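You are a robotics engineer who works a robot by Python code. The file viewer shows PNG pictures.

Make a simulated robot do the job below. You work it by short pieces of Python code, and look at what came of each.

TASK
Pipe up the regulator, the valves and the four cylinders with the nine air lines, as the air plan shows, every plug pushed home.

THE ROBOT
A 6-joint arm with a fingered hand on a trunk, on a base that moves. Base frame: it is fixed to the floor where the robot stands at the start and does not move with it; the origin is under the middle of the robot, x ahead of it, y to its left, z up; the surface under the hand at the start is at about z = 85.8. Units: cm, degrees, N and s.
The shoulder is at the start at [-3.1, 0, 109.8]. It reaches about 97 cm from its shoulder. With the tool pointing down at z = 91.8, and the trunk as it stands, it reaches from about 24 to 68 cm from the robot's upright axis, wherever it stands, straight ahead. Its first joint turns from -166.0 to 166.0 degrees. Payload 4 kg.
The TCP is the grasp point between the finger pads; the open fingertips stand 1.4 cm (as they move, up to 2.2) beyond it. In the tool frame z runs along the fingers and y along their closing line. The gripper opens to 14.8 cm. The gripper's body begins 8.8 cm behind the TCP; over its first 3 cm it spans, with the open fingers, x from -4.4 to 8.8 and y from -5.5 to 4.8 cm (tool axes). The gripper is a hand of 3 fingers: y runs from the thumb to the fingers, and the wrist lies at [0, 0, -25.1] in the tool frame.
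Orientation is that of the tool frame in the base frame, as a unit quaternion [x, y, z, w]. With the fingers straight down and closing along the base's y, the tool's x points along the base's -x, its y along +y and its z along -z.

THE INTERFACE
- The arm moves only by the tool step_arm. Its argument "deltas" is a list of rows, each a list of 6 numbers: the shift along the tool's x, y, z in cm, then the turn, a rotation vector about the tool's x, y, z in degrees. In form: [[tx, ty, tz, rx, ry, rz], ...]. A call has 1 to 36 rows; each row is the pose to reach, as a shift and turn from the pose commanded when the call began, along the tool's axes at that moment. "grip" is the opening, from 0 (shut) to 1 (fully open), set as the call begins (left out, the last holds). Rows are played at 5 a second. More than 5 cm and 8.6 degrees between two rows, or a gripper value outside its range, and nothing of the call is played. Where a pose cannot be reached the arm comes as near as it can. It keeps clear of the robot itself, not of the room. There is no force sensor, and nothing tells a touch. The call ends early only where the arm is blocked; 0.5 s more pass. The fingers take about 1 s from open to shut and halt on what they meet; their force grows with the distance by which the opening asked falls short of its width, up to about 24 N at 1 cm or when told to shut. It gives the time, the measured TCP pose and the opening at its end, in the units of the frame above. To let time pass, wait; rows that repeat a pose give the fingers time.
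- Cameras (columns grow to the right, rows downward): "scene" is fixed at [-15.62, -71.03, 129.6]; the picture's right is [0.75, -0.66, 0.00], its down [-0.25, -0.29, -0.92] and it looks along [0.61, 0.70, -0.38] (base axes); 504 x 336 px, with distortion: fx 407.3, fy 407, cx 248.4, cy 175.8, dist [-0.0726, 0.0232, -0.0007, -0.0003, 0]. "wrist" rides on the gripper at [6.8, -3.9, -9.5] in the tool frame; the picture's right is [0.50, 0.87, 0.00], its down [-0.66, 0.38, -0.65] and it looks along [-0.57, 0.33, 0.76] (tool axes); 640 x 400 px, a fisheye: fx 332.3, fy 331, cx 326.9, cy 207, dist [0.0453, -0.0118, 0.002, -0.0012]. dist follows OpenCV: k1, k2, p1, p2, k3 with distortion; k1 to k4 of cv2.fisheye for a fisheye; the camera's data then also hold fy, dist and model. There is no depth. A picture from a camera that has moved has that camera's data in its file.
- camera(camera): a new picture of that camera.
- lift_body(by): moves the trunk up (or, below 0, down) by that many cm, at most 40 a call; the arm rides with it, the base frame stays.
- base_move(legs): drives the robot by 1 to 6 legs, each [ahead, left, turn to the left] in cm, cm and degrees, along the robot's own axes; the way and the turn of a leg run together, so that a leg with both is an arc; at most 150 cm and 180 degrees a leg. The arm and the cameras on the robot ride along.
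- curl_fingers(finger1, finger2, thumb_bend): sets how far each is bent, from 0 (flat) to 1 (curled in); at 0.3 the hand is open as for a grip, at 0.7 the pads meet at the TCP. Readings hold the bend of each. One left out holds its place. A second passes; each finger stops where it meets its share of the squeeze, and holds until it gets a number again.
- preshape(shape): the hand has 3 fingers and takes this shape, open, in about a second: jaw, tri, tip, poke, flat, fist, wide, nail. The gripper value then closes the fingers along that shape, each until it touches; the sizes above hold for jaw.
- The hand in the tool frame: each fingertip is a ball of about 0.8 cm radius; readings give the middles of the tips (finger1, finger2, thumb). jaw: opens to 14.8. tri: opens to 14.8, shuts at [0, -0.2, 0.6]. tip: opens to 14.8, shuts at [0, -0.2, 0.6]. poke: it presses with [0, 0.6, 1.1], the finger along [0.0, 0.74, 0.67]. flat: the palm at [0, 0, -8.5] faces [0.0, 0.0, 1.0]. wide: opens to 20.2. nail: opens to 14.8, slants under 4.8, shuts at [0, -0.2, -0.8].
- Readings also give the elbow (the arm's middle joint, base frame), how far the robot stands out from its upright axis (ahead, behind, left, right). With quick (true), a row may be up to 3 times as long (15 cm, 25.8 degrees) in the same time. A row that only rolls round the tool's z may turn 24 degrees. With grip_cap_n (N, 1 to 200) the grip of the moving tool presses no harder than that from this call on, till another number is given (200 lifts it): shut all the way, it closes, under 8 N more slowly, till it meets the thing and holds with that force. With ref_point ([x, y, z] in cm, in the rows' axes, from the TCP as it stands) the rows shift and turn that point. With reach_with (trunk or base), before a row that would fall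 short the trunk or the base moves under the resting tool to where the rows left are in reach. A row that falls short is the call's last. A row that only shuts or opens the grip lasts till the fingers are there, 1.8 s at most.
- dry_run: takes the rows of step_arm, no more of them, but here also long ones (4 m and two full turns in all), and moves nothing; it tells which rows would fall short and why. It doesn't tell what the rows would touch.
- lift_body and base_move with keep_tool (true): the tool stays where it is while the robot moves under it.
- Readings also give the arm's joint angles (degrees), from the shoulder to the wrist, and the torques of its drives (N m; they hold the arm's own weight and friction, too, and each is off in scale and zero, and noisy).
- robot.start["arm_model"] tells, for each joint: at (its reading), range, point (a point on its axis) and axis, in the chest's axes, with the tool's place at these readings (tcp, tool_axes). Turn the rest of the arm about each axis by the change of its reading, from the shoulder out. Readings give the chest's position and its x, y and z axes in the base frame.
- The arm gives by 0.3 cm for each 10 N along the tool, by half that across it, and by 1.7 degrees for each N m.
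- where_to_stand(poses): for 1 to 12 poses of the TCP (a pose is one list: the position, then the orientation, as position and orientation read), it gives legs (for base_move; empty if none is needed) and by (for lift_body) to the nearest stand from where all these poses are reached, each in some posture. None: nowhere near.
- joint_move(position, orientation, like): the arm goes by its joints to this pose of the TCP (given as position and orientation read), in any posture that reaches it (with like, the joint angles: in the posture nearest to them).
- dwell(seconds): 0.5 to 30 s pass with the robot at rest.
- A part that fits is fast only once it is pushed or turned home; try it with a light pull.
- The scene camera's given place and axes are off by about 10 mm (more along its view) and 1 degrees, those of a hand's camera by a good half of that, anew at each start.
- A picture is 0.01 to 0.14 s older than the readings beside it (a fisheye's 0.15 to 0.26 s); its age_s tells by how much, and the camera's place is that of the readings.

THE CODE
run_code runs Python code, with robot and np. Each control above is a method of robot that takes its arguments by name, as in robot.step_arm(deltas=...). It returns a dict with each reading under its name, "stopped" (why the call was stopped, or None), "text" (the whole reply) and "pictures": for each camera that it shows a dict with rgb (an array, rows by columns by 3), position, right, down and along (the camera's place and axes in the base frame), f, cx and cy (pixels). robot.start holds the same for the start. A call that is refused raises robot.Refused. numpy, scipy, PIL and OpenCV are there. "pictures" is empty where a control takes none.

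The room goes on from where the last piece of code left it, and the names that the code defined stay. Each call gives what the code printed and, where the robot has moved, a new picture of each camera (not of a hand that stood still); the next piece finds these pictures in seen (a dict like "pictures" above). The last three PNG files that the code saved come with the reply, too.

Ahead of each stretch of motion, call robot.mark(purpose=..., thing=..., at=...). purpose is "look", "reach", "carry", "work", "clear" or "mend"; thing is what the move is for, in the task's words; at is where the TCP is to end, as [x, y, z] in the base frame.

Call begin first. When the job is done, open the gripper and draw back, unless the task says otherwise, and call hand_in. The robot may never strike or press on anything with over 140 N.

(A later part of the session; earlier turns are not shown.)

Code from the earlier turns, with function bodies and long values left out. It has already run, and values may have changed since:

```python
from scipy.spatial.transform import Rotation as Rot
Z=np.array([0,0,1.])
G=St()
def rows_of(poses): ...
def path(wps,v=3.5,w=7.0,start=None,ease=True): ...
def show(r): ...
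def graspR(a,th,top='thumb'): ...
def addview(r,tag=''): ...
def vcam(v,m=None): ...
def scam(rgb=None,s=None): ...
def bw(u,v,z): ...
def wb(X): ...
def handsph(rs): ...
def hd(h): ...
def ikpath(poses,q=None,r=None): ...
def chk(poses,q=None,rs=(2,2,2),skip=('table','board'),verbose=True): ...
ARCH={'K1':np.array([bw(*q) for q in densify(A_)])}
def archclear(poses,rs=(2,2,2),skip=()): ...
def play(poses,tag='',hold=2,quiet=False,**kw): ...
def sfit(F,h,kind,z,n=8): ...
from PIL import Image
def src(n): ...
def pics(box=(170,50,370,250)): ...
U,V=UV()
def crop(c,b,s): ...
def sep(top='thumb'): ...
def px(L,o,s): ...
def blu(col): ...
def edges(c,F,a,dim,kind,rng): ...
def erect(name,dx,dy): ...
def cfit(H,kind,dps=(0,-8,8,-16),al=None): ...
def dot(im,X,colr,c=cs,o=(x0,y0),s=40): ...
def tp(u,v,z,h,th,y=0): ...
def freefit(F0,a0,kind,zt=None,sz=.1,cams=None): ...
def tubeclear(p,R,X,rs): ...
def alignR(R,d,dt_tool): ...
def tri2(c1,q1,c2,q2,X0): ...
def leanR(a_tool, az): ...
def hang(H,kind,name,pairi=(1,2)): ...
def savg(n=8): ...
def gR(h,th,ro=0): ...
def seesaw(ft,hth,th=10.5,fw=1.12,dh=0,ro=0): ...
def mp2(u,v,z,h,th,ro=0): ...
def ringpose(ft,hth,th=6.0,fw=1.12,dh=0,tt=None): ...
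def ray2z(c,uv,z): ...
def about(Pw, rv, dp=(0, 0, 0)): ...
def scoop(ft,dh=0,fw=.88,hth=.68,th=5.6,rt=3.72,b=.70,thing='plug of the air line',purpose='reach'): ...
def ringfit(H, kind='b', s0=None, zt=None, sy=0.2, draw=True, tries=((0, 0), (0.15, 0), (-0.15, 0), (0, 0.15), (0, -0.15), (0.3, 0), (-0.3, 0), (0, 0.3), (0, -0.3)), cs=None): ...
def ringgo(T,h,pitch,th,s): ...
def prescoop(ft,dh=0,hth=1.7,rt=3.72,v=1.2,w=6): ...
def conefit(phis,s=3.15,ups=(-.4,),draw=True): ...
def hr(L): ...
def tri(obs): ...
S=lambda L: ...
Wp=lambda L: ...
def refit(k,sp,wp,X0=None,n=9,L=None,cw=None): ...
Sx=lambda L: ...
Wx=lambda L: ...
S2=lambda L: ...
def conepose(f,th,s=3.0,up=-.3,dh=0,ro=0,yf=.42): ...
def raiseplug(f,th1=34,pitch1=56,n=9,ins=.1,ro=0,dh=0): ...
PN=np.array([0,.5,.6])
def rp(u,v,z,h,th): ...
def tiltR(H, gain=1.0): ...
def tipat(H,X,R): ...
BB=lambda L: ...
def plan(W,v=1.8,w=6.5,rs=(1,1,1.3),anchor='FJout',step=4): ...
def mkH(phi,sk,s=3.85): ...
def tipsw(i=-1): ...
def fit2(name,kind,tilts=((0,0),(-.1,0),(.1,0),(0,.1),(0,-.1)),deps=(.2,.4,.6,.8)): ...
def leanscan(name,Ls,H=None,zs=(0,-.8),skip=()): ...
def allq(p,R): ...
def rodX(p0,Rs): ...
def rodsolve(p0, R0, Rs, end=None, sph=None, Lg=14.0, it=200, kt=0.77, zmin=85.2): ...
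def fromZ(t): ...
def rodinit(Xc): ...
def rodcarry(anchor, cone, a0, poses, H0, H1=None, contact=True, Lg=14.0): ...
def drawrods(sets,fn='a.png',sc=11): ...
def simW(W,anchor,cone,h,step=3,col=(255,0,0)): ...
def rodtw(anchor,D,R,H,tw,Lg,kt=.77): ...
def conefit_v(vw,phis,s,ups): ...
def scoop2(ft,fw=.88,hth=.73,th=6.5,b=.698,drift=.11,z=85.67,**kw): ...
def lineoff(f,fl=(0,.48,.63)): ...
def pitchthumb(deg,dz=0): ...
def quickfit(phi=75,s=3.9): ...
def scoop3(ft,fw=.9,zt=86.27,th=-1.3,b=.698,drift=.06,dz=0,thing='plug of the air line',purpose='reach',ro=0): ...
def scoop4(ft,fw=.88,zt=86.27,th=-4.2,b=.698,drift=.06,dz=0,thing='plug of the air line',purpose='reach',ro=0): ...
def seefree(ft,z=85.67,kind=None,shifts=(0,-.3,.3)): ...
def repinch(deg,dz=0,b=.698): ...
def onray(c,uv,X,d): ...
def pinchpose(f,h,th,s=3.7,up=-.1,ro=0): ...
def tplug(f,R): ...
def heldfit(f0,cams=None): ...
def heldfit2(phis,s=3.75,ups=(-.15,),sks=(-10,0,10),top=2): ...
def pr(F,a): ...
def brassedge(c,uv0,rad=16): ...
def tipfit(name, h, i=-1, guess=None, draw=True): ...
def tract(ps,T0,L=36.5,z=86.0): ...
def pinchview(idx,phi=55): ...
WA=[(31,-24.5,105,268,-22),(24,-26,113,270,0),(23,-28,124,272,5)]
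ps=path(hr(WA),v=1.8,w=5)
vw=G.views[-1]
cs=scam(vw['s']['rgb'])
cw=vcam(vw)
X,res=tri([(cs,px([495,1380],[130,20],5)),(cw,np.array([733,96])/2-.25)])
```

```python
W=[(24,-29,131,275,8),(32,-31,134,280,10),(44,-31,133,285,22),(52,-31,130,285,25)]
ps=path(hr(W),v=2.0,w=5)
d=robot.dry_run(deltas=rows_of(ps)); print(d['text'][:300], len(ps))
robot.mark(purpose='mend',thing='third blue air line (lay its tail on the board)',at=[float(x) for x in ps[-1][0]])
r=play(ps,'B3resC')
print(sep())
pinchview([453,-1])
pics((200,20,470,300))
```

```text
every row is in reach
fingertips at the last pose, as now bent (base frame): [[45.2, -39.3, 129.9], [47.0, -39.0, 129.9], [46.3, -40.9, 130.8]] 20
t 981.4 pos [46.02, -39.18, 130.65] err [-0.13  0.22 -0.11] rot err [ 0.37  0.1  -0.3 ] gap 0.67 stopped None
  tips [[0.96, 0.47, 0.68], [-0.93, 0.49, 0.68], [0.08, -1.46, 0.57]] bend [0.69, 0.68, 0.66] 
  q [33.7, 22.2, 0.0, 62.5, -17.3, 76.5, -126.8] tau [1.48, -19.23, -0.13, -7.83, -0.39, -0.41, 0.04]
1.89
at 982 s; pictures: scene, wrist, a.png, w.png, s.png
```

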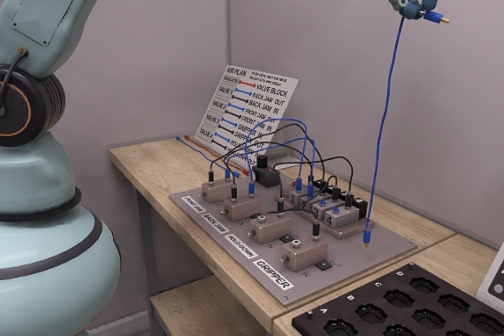

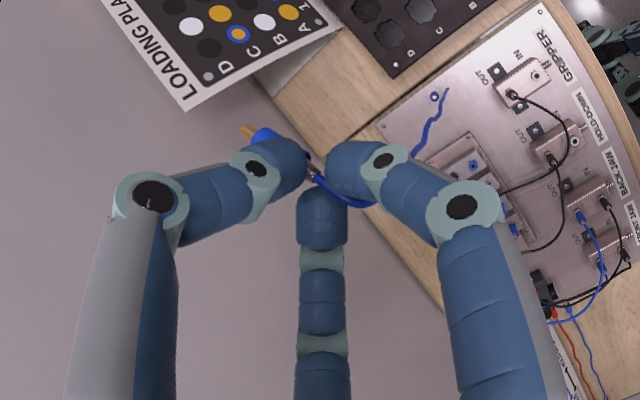

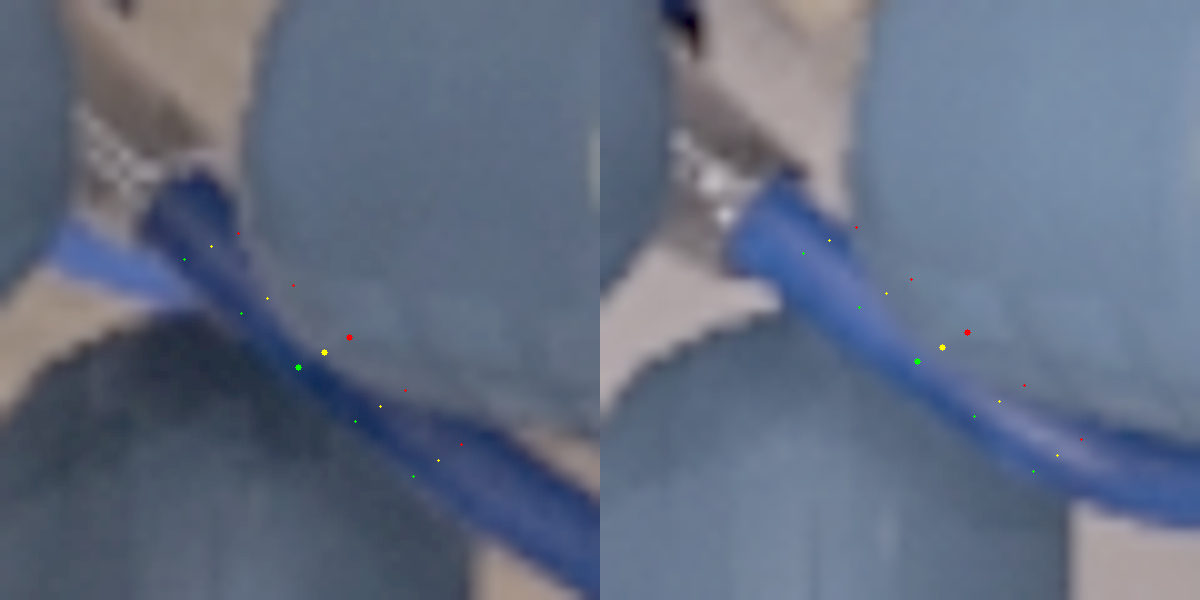

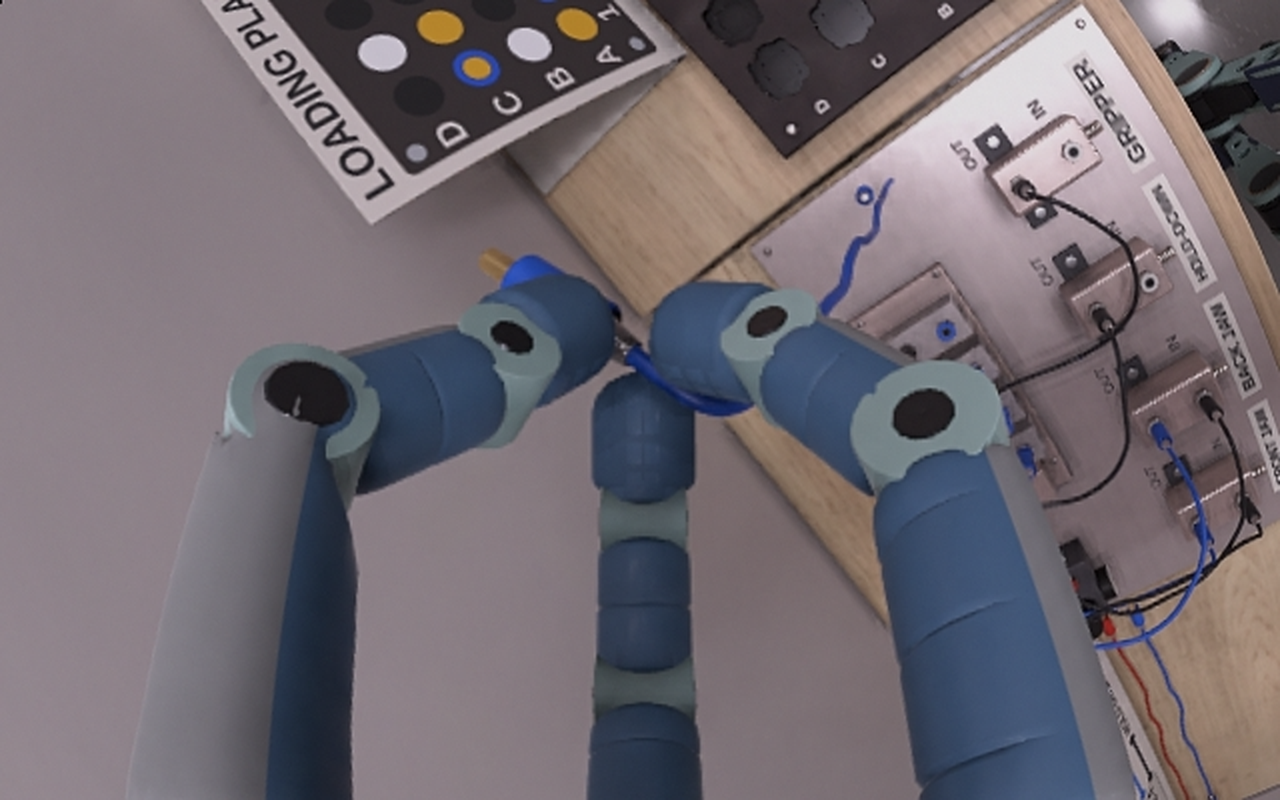

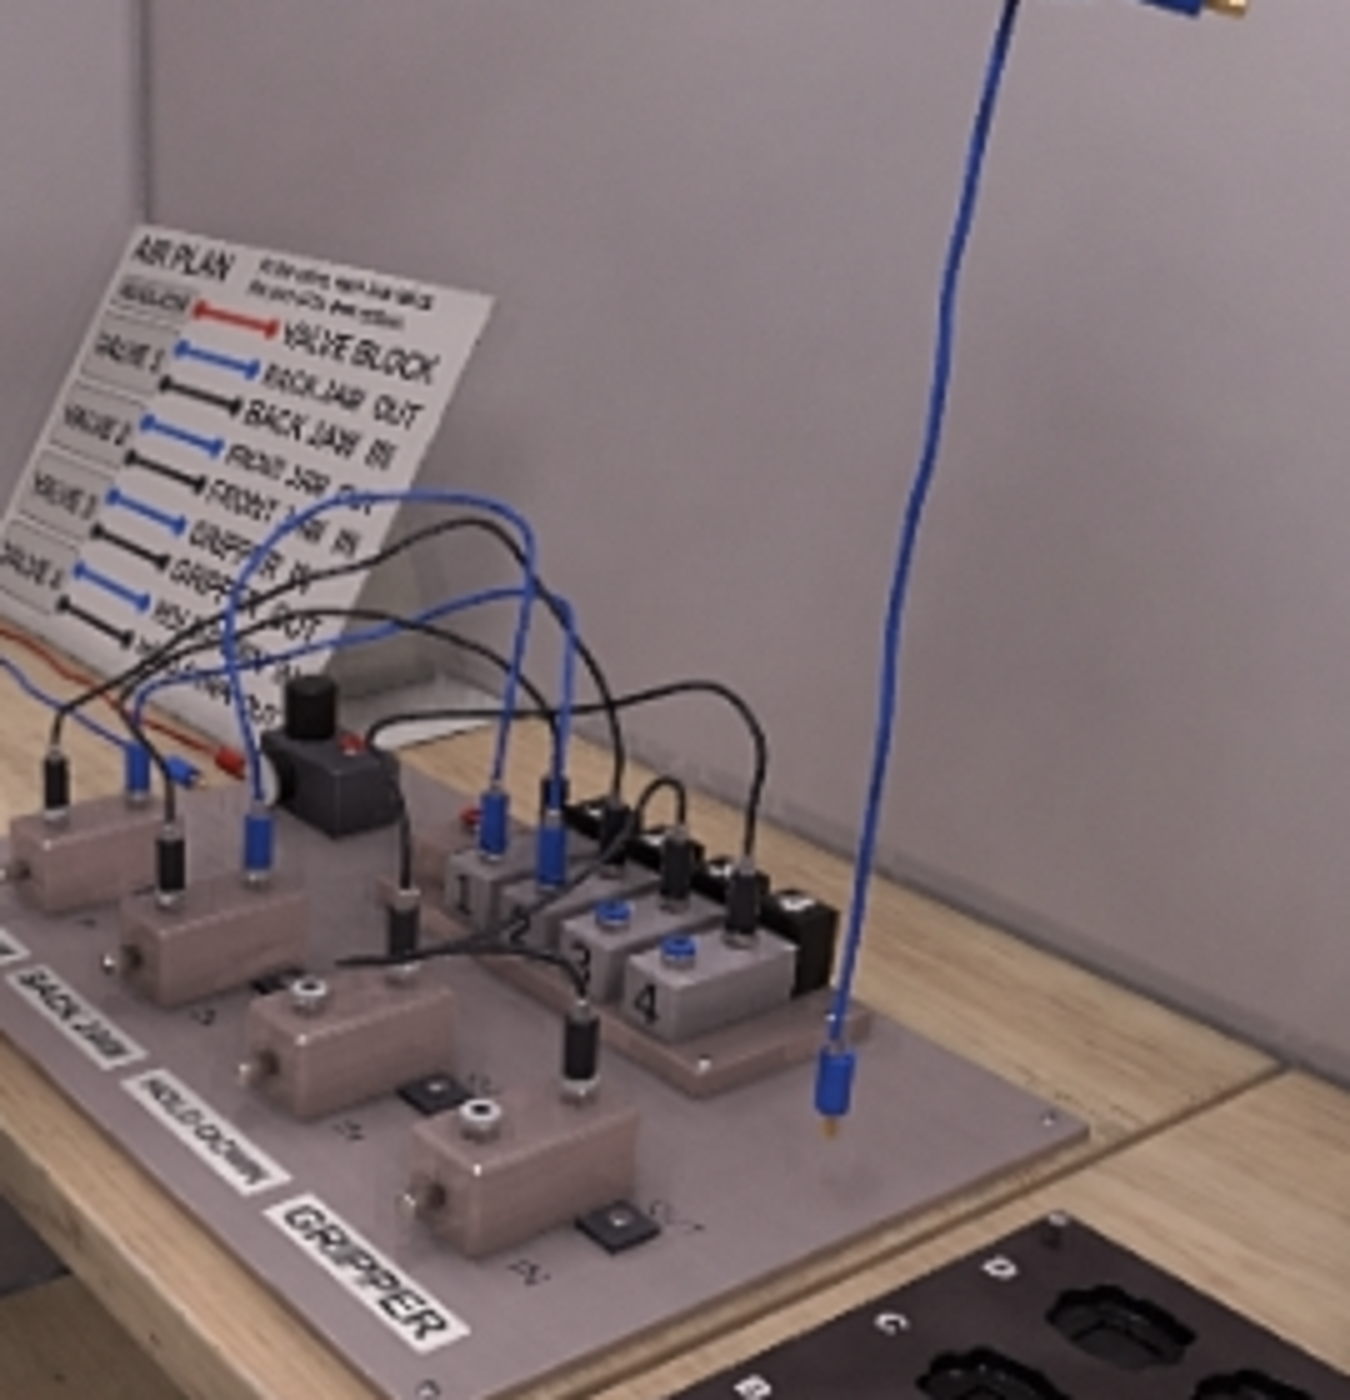

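```python
r=robot.curl_fingers(finger1=.704,finger2=.704); G.r=r; show(r)
rs=robot.camera(camera='scene')['pictures']['scene']; rw=robot.camera(camera='wrist')['pictures']['wrist']
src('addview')
```

```text
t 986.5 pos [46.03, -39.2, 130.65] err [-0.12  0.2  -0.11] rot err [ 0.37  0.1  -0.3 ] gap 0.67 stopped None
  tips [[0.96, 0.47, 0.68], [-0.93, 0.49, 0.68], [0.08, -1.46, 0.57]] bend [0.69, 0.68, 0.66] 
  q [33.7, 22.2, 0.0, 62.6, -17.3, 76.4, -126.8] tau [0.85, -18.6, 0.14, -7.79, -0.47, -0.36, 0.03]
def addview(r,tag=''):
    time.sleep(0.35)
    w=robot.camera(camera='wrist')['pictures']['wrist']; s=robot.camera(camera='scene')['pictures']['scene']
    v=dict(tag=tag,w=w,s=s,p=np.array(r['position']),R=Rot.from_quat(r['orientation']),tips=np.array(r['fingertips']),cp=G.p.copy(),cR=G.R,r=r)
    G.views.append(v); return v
at 987 s; pictures: scene, wrist
```

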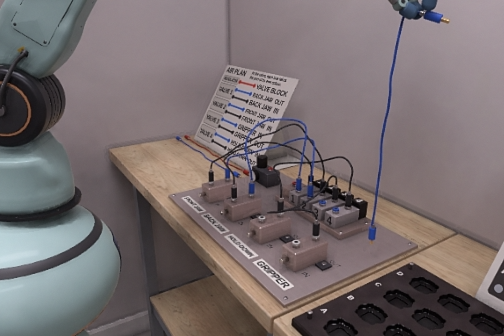

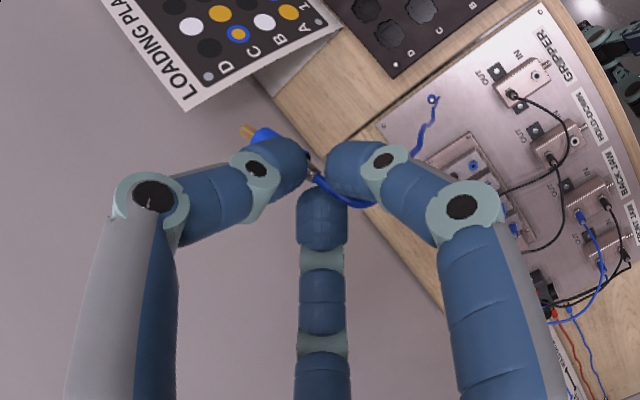

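```python
vw=addview(G.r,'B3tail')
cs=scam(vw['s']['rgb']); cw=vcam(vw)
Image.fromarray(np.hstack([crop(cs,(350,205,400,255),12),crop(cw,(410,75,460,125),12)])).save('a.png')
```

```text
at 990 s; pictures: a.png
```

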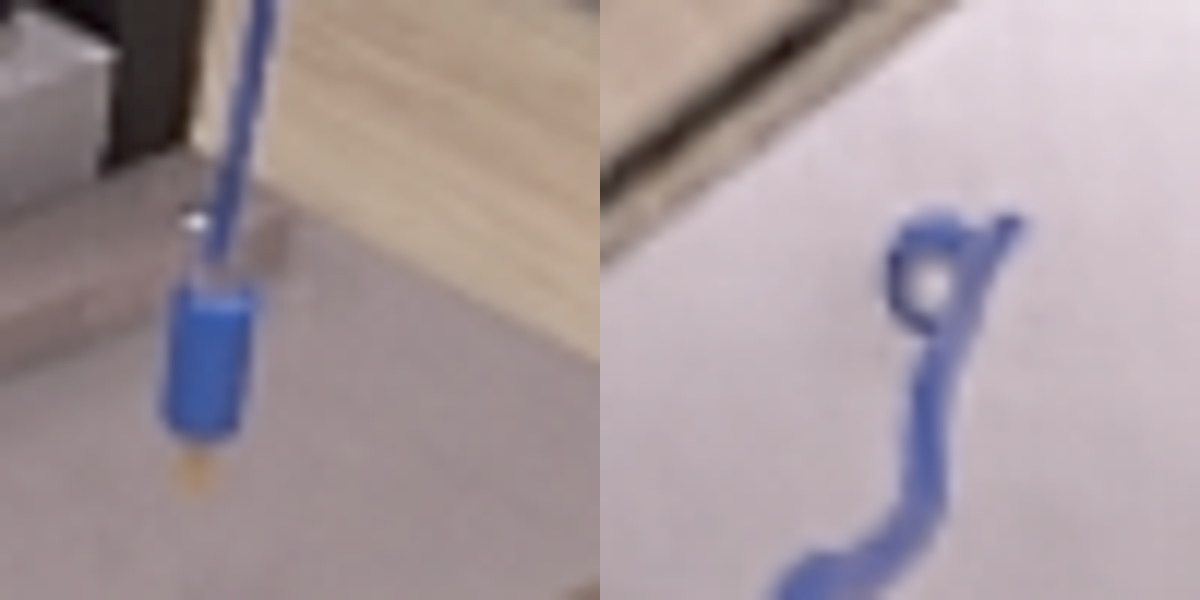

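```python
X,res=tri([(cs,px([212,300],[350,205],12)),(cw,px([330,275],[410,75],12))])
print(wb(X),res, wb(G.p+G.R.apply(PN)))
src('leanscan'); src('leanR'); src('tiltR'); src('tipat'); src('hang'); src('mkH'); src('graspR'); print(PN)
```

```text
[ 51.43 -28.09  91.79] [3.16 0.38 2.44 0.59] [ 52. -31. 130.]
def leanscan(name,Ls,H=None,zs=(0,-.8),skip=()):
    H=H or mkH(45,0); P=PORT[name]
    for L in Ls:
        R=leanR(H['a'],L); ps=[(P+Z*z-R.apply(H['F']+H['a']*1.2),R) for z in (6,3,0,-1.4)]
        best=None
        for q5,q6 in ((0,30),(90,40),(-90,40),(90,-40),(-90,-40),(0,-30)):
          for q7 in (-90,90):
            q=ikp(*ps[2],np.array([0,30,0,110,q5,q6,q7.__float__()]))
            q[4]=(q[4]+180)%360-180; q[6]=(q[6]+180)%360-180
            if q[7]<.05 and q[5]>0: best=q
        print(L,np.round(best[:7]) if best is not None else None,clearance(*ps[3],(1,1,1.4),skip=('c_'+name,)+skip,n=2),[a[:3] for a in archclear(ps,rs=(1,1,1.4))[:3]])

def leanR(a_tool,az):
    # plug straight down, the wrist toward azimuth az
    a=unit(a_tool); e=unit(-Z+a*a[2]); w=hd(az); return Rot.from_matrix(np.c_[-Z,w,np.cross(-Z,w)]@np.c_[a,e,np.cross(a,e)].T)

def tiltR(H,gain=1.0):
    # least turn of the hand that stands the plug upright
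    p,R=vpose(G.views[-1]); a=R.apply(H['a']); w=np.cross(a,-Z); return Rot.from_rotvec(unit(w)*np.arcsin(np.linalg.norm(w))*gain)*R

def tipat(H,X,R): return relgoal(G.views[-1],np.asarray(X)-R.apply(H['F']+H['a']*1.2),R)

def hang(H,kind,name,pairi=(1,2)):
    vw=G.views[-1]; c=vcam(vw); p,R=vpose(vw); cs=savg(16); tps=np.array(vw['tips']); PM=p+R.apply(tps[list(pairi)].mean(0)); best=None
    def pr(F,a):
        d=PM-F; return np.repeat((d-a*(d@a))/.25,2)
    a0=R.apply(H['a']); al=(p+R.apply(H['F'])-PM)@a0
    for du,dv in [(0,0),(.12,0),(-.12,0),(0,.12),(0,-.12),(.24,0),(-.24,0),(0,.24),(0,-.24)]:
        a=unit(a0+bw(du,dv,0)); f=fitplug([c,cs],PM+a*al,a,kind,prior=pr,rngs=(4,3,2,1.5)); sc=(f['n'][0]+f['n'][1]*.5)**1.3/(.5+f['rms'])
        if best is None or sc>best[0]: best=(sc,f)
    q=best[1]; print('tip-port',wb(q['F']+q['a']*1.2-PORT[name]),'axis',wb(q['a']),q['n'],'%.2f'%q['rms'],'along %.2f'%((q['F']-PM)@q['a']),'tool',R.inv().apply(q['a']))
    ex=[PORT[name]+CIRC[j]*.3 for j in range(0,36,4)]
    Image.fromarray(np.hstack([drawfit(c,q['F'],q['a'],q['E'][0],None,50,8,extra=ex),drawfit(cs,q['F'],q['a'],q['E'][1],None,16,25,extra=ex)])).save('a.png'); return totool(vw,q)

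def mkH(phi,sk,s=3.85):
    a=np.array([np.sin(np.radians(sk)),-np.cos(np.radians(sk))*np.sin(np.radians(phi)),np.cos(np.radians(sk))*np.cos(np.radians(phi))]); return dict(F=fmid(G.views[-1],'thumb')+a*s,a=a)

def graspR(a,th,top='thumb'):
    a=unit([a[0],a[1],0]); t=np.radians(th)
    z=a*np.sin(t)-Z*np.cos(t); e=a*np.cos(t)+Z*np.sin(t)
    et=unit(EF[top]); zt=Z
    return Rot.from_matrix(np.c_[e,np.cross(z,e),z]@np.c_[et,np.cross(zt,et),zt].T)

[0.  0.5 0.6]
at 990 s; pictures: none, as the robot has not moved
```

```python
for k in ARCH:
    A=np.array(ARCH[k]); print(k,A.shape); 
    if k in('K3','K4','B1','B2'): print(np.round(wb(A[::max(1,len(A)//12)]),1).tolist())
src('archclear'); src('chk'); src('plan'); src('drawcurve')
leanscan('v3b',[195,210,225,240,255,270])
```

```text
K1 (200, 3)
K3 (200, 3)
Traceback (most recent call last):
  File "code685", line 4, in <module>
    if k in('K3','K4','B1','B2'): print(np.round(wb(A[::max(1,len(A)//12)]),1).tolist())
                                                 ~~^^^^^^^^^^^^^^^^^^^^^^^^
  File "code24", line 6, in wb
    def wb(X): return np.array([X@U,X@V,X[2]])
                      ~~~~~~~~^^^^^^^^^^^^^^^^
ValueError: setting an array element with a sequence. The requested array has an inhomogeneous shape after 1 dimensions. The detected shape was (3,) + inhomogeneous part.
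at 990 s; pictures: none, as the robot has not moved
```

```python
def wbs(A): A=np.asarray(A); return np.c_[A@U,A@V,A[:,2]]
for k in ('K3','K4','B1','B2'):
    A=np.array(ARCH[k]); print(k,np.round(wbs(A[::max(1,len(A)//12)]),1).tolist())
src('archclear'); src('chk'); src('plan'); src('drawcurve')
leanscan('v3b',[195,210,225,240,255,270])
```

```text
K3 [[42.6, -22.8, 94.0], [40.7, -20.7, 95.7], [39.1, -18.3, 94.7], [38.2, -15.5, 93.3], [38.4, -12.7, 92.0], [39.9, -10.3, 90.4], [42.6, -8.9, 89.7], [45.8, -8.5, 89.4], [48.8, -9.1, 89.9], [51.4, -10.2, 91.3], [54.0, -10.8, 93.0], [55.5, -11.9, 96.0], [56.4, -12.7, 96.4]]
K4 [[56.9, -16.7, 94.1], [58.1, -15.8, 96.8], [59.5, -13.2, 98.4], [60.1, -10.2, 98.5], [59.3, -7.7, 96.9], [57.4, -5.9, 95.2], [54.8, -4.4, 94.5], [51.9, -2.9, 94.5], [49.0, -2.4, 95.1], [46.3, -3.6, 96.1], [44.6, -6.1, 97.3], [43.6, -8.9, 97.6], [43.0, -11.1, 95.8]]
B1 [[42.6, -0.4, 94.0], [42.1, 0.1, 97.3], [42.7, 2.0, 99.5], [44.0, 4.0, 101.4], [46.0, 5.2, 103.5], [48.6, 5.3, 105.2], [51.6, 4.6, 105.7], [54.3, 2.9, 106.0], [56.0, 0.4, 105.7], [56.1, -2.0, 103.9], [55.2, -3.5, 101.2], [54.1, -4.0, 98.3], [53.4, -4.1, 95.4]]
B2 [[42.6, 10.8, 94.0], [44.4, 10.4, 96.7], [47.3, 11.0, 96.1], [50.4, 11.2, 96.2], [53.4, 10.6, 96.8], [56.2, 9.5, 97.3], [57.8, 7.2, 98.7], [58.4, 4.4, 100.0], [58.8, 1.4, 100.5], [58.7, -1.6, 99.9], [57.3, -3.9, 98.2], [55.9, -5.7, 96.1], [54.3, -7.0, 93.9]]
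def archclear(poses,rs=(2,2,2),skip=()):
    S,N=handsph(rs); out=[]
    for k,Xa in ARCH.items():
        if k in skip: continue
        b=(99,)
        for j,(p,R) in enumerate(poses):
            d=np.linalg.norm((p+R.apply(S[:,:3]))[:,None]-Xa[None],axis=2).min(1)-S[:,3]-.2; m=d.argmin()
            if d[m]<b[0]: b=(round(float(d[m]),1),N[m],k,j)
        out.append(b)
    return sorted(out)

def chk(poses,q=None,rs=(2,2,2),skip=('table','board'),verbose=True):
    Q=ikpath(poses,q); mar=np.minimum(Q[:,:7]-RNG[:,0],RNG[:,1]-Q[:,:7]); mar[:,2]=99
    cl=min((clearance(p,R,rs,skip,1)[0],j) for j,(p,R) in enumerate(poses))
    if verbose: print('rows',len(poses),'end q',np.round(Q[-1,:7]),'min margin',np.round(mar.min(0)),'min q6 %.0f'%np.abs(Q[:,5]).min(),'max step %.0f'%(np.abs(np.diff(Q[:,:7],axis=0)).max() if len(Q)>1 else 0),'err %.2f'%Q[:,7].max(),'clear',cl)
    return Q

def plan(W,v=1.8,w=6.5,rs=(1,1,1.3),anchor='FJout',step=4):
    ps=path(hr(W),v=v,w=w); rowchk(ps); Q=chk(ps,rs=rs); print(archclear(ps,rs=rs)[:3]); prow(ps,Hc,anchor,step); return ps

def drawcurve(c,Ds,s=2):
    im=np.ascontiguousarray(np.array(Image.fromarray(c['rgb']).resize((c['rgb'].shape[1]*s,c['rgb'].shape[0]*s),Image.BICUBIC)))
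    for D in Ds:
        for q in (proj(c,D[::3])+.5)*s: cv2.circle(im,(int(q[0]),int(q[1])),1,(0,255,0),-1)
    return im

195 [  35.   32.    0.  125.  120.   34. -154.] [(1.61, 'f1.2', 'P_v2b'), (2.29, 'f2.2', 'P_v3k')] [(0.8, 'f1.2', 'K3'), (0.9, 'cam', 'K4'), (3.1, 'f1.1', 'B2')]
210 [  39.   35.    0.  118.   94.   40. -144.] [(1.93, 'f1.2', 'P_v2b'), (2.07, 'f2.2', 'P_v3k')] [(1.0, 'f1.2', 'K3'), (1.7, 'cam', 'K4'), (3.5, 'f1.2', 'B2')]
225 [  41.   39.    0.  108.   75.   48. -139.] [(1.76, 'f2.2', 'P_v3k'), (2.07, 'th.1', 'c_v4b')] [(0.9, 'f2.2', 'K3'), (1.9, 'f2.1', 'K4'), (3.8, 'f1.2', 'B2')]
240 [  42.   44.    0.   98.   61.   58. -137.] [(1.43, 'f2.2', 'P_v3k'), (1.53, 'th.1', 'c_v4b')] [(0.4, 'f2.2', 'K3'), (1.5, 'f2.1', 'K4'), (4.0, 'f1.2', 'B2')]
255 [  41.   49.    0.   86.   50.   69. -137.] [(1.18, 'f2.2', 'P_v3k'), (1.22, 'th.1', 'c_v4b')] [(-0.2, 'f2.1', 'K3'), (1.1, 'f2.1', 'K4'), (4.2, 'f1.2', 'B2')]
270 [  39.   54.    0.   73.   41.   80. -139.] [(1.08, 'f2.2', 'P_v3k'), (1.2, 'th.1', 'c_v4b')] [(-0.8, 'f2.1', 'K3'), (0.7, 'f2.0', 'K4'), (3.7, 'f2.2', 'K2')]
at 990 s; pictures: none, as the robot has not moved
```

```python
print([v['tag'] for v in G.views[-4:]])
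c1=vcam(G.views[-3]); c2=vcam(G.views[-1])
X,res=tri([(c1,np.array([154,586])/2),(c2,np.array([373,222])/2)]); print('top corner',wb(X),res)
X,res=tri([(c1,np.array([313,290])/2),(c2,np.array([684,56])/2)]); print('foot',wb(X),res)
W=[(53.5,-30,127.3,282,22),(58,-29.5,123,274,14),(62,-27.5,117,262,2)]
ps=path(hr(W),v=1.8,w=5); Q=chk(ps,rs=(1,1,1.3))
S_,N_=handsph((1,1,1.3))
for p,R in ps[::3]+[ps[-1]]:
    Y=wbs(p+R.apply(S_[:,:3])); print(np.round([(Y[:,0]+S_[:,3]).max(),(Y[:,1]-S_[:,3]).min()],1))
```

```text
['carry', 'B3resA', 'B3resC', 'B3tail']
top corner [ 71.74 -46.71 111.29] [ 0.32  0.05 -0.17 -0.16]
foot [ 57.37 -46.84  84.98] [ 0.84  0.36 -0.5  -0.63]
rows 11 end q [  34.   65.    0.    1.    0.  109. -106.] min margin [130.  53.  99.  -1. 147.   6.  46.] min q6 76 max step 14 err 0.72 clear ((8.85, 'wrist', 'wall'), 10)
[ 56.4 -34.4]
[ 60.  -34.2]
[ 64.3 -34.3]
[ 67.2 -33.5]
[ 67.6 -33.4]
at 990 s; pictures: none, as the robot has not moved
```

```python
def rpl(u,v,z,h,th,ln=0,az=160):
    R=Rot.from_rotvec(np.cross(Z,hd(az))*np.radians(ln))*graspR(hd(h),th); return bw(u,v,z)-R.apply(PN),R
def hl(L): return [rpl(*x) for x in L]
W=[(54,-30,127.3,282,20,4),(58,-29.5,123,272,8,12),(61,-28,117,258,-6,15),(61,-26,112,248,-18,12)]
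ps=path(hl(W),v=1.8,w=5); Q=chk(ps,rs=(1,1,1.3)); print(np.round(Q[:,:7]))
W2=[(58,-21,107.5,236,-32,5),(54,-15,103.5,226,-44,0),(53.3,-12.6,102,222,-46,0)]
ps2=path(hl(W2),v=1.8,w=5,start=ps[-1]); Q2=chk(ps2,q=Q[-1,:7],rs=(1,1,1.3)); print(archclear(ps2,rs=(1,1,1.3))[:3])
```

```text
rows 14 end q [  41.   40.    0.   63.   25.   67. -110.] min margin [123.  78.  99.  54. 139.  40.  46.] min q6 67 max step 4 err 0.02 clear ((11.43, 'f2.0', 'wall'), 10)
[[  34.   23.    0.   63.  -17.   75. -126.]
 [  33.   24.    0.   63.  -15.   74. -124.]
 [  34.   26.    0.   62.  -13.   74. -122.]
 [  34.   28.    0.   60.  -10.   73. -120.]
 [  35.   29.    0.   59.   -7.   73. -118.]
 [  35.   31.    0.   58.   -3.   72. -116.]
 [  36.   33.    0.   56.    0.   72. -114.]
 [  37.   35.    0.   56.    4.   72. -113.]
 [  37.   36.    0.   56.    7.   71. -111.]
 [  38.   37.    0.   57.   11.   69. -110.]
 [  39.   38.    0.   58.   15.   69. -110.]
 [  40.   39.    0.   60.   19.   68. -109.]
 [  41.   40.    0.   62.   23.   68. -109.]
 [  41.   40.    0.   63.   25.   67. -110.]]
rows 12 end q [  42.   31.    0.  110.   73.   49. -132.] min margin [120.  79.  99.  37.  91.  49.  40.] min q6 49 max step 6 err 0.00 clear ((6.99, 'th.2', 'P_v3k'), 11)
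[(4.2, 'th.2', 'K3', 11), (5.5, 'f2.2', 'K4', 11), (7.4, 'f1.2', 'B1', 11)]
at 990 s; pictures: none, as the robot has not moved
```

```python
robot.mark(purpose='mend',thing='third blue air line (lay its tail on the board)',at=[float(x) for x in ps[-1][0]])
r=play(ps,'B3lay')
print(sep())
pinchview([453,-1])
pics((230,70,480,300))
```

```text
t 993.7 pos [55.43, -36.19, 112.41] err [0.01 0.1  0.01] rot err [-0.1   0.47 -0.18] gap 0.67 stopped None
  tips [[0.88, 0.47, 0.69], [-0.93, 0.49, 0.68], [0.08, -1.46, 0.57]] bend [0.69, 0.68, 0.66] 
  q [40.9, 39.8, 0.0, 62.5, 24.5, 67.7, -108.9] tau [1.14, -23.8, -0.1, -7.59, 0.25, -0.14, -0.01]
1.81
at 994 s; pictures: scene, wrist, a.png, w.png, s.png
```

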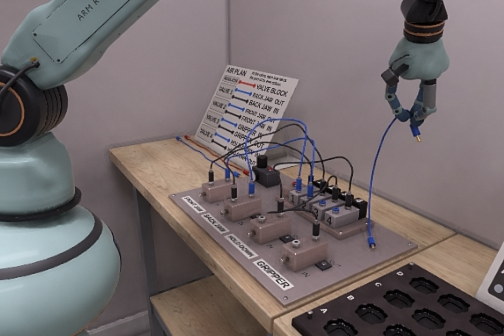

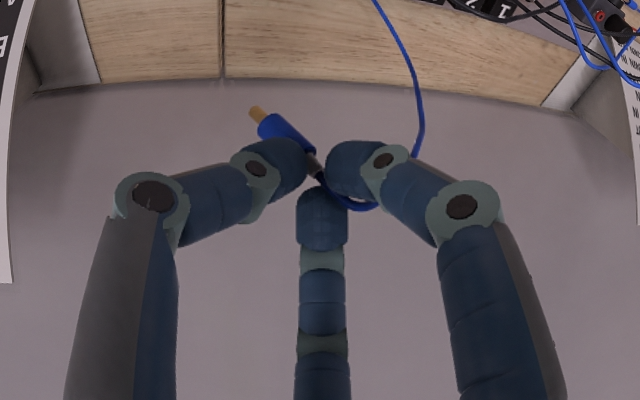

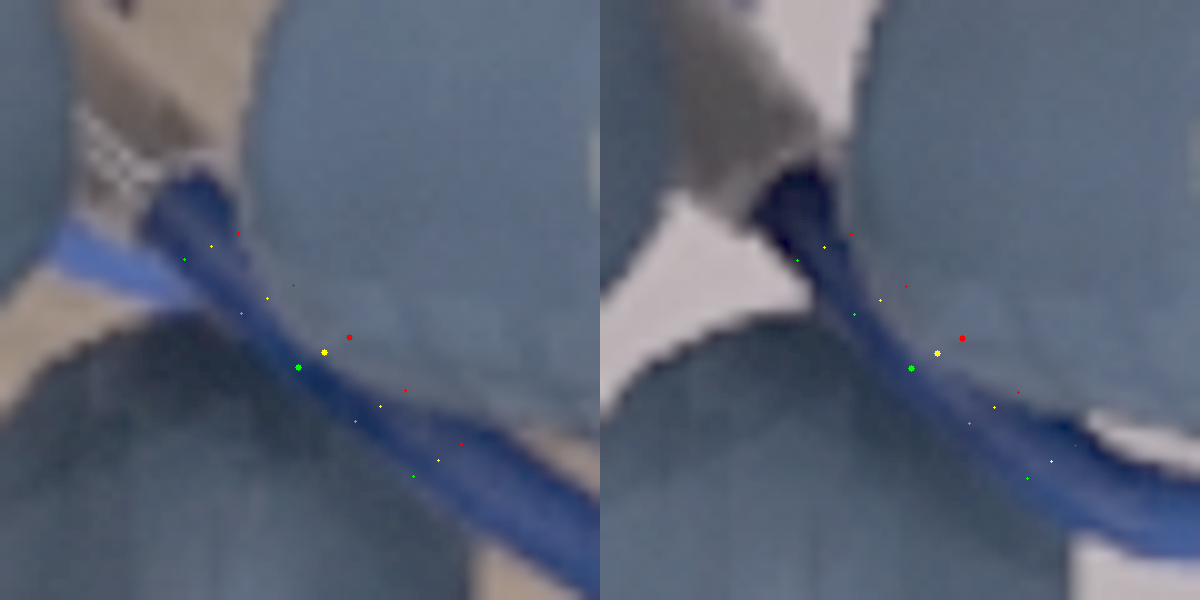

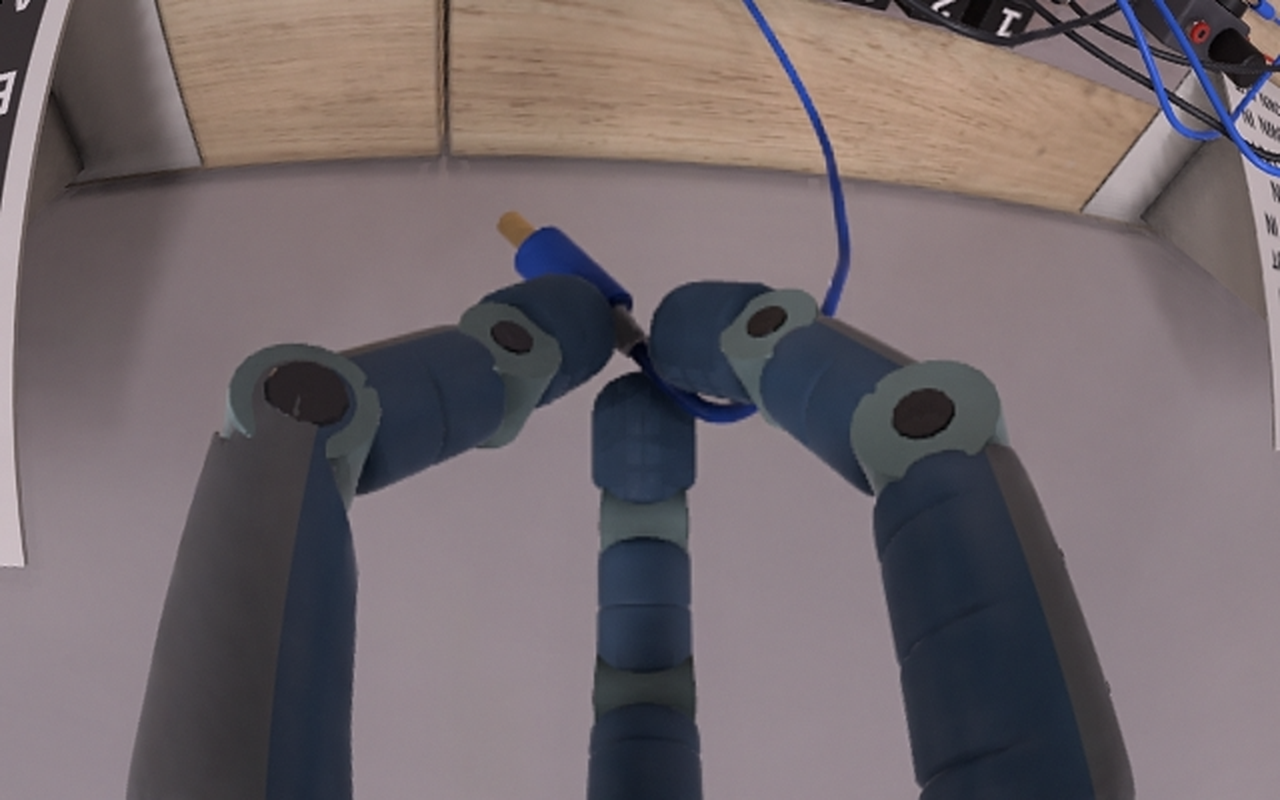

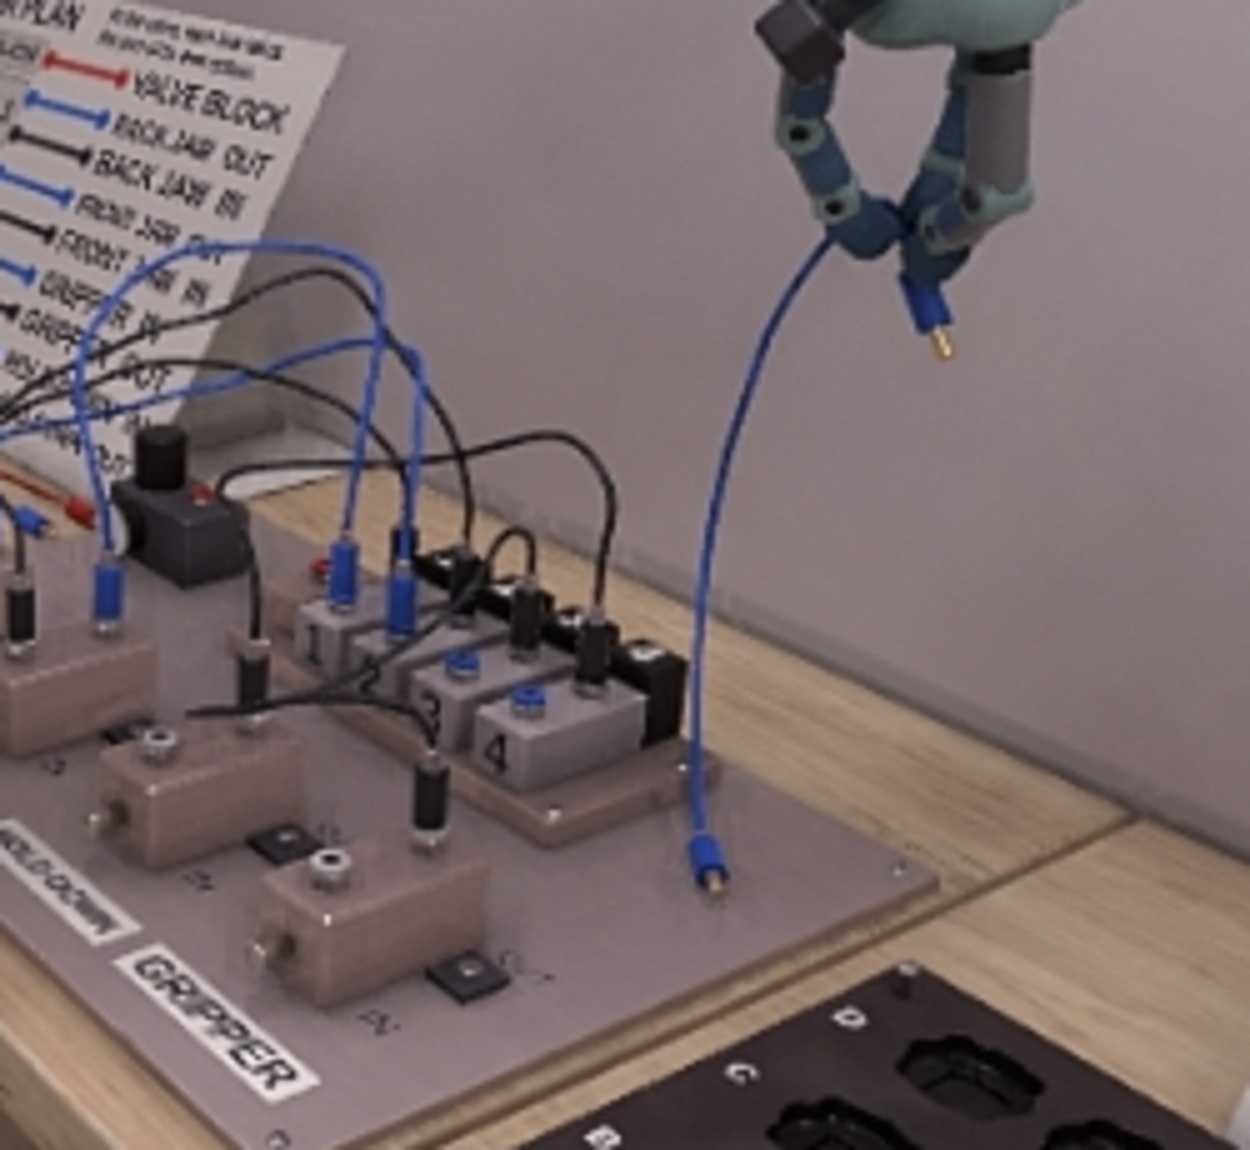

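```python
cs=savg(8)
F0=ray2z(cs,px([712,878],[230,70],5),86.43); print(wb(F0))
ft=sfit(F0,238,'b',86.43)
Hh=heldfit2([35,45,55],s=4.1,ups=(-.2,),sks=(-20,-10,0))
```

```text
[ 54.57 -26.5   86.43]
scene: F [ 54.73 -26.24  86.43] heading -132 [35] 0.22
phi 46.2 skew -4.8 | along -4.26 up 0.14 side 0.04 n [40] rms 0.34
phi 46.8 skew -4.2 | along -4.18 up 0.09 side 0.05 n [40] rms 0.39
at 994 s; pictures: c.png, a.png
```

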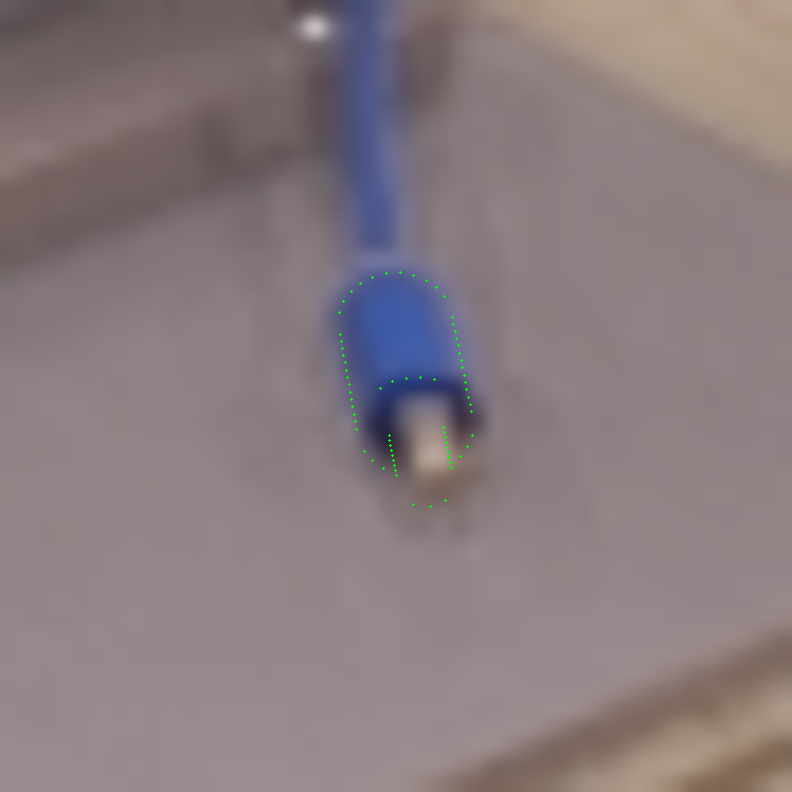

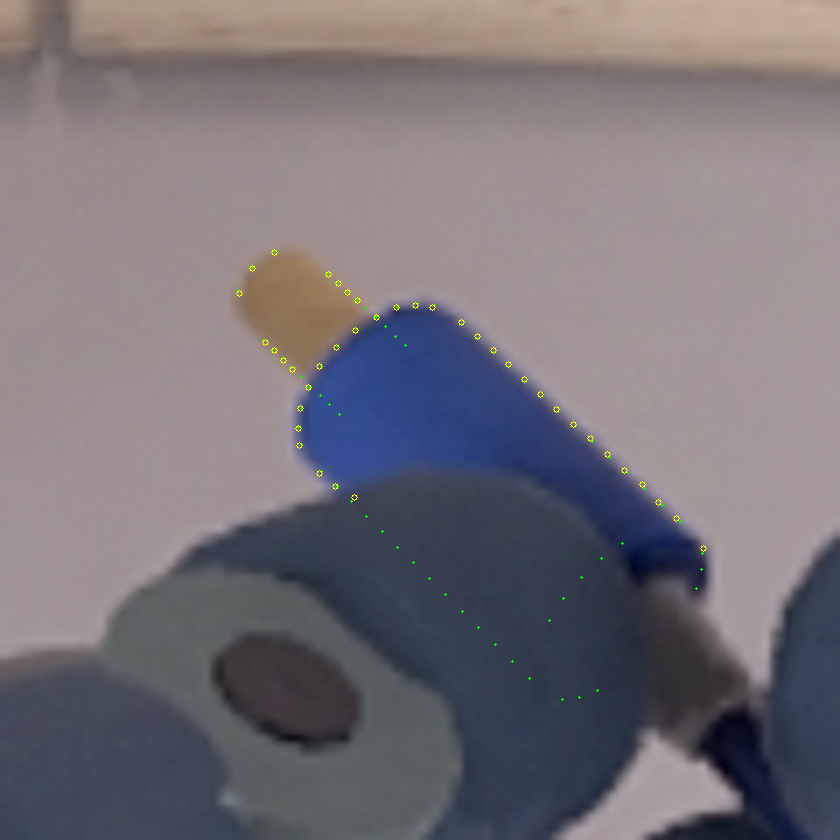

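```python
Hc=Hh
W2=[(58.5,-21,107.5,238,-32,5),(54.5,-15,103.5,228,-43,0),(53.3,-12.6,101.5,225,-45,0)]
ps2=path(hl(W2),v=1.6,w=5); Q2=chk(ps2,rs=(1,1,1.3))
robot.mark(purpose='carry',thing='third blue air line, plug for valve 3',at=[float(x) for x in ps2[-1][0]])
r=play(ps2,'B3hover')
print(sep())
pinchview([453,-1])
pics((230,70,480,300))
```

```text
rows 13 end q [  42.   32.    0.  108.   70.   50. -131.] min margin [121.  78.  99.  39.  94.  48.  41.] min q6 50 max step 4 err 0.00 clear ((6.58, 'th.2', 'P_v3k'), 12)
t 996.8 pos [49.82, -21.58, 101.55] err [-0.02  0.14 -0.02] rot err [-0.12  0.24 -0.28] gap 0.66 stopped None
  tips [[0.88, 0.47, 0.69], [-0.93, 0.49, 0.68], [0.08, -1.46, 0.57]] bend [0.69, 0.68, 0.66] 
  q [41.5, 32.0, 0.0, 108.5, 69.3, 50.2, -130.1] tau [0.91, -19.48, -0.22, -5.35, 0.3, 0.48, 0.1]
1.81
at 997 s; pictures: scene, wrist, a.png, w.png, s.png
```

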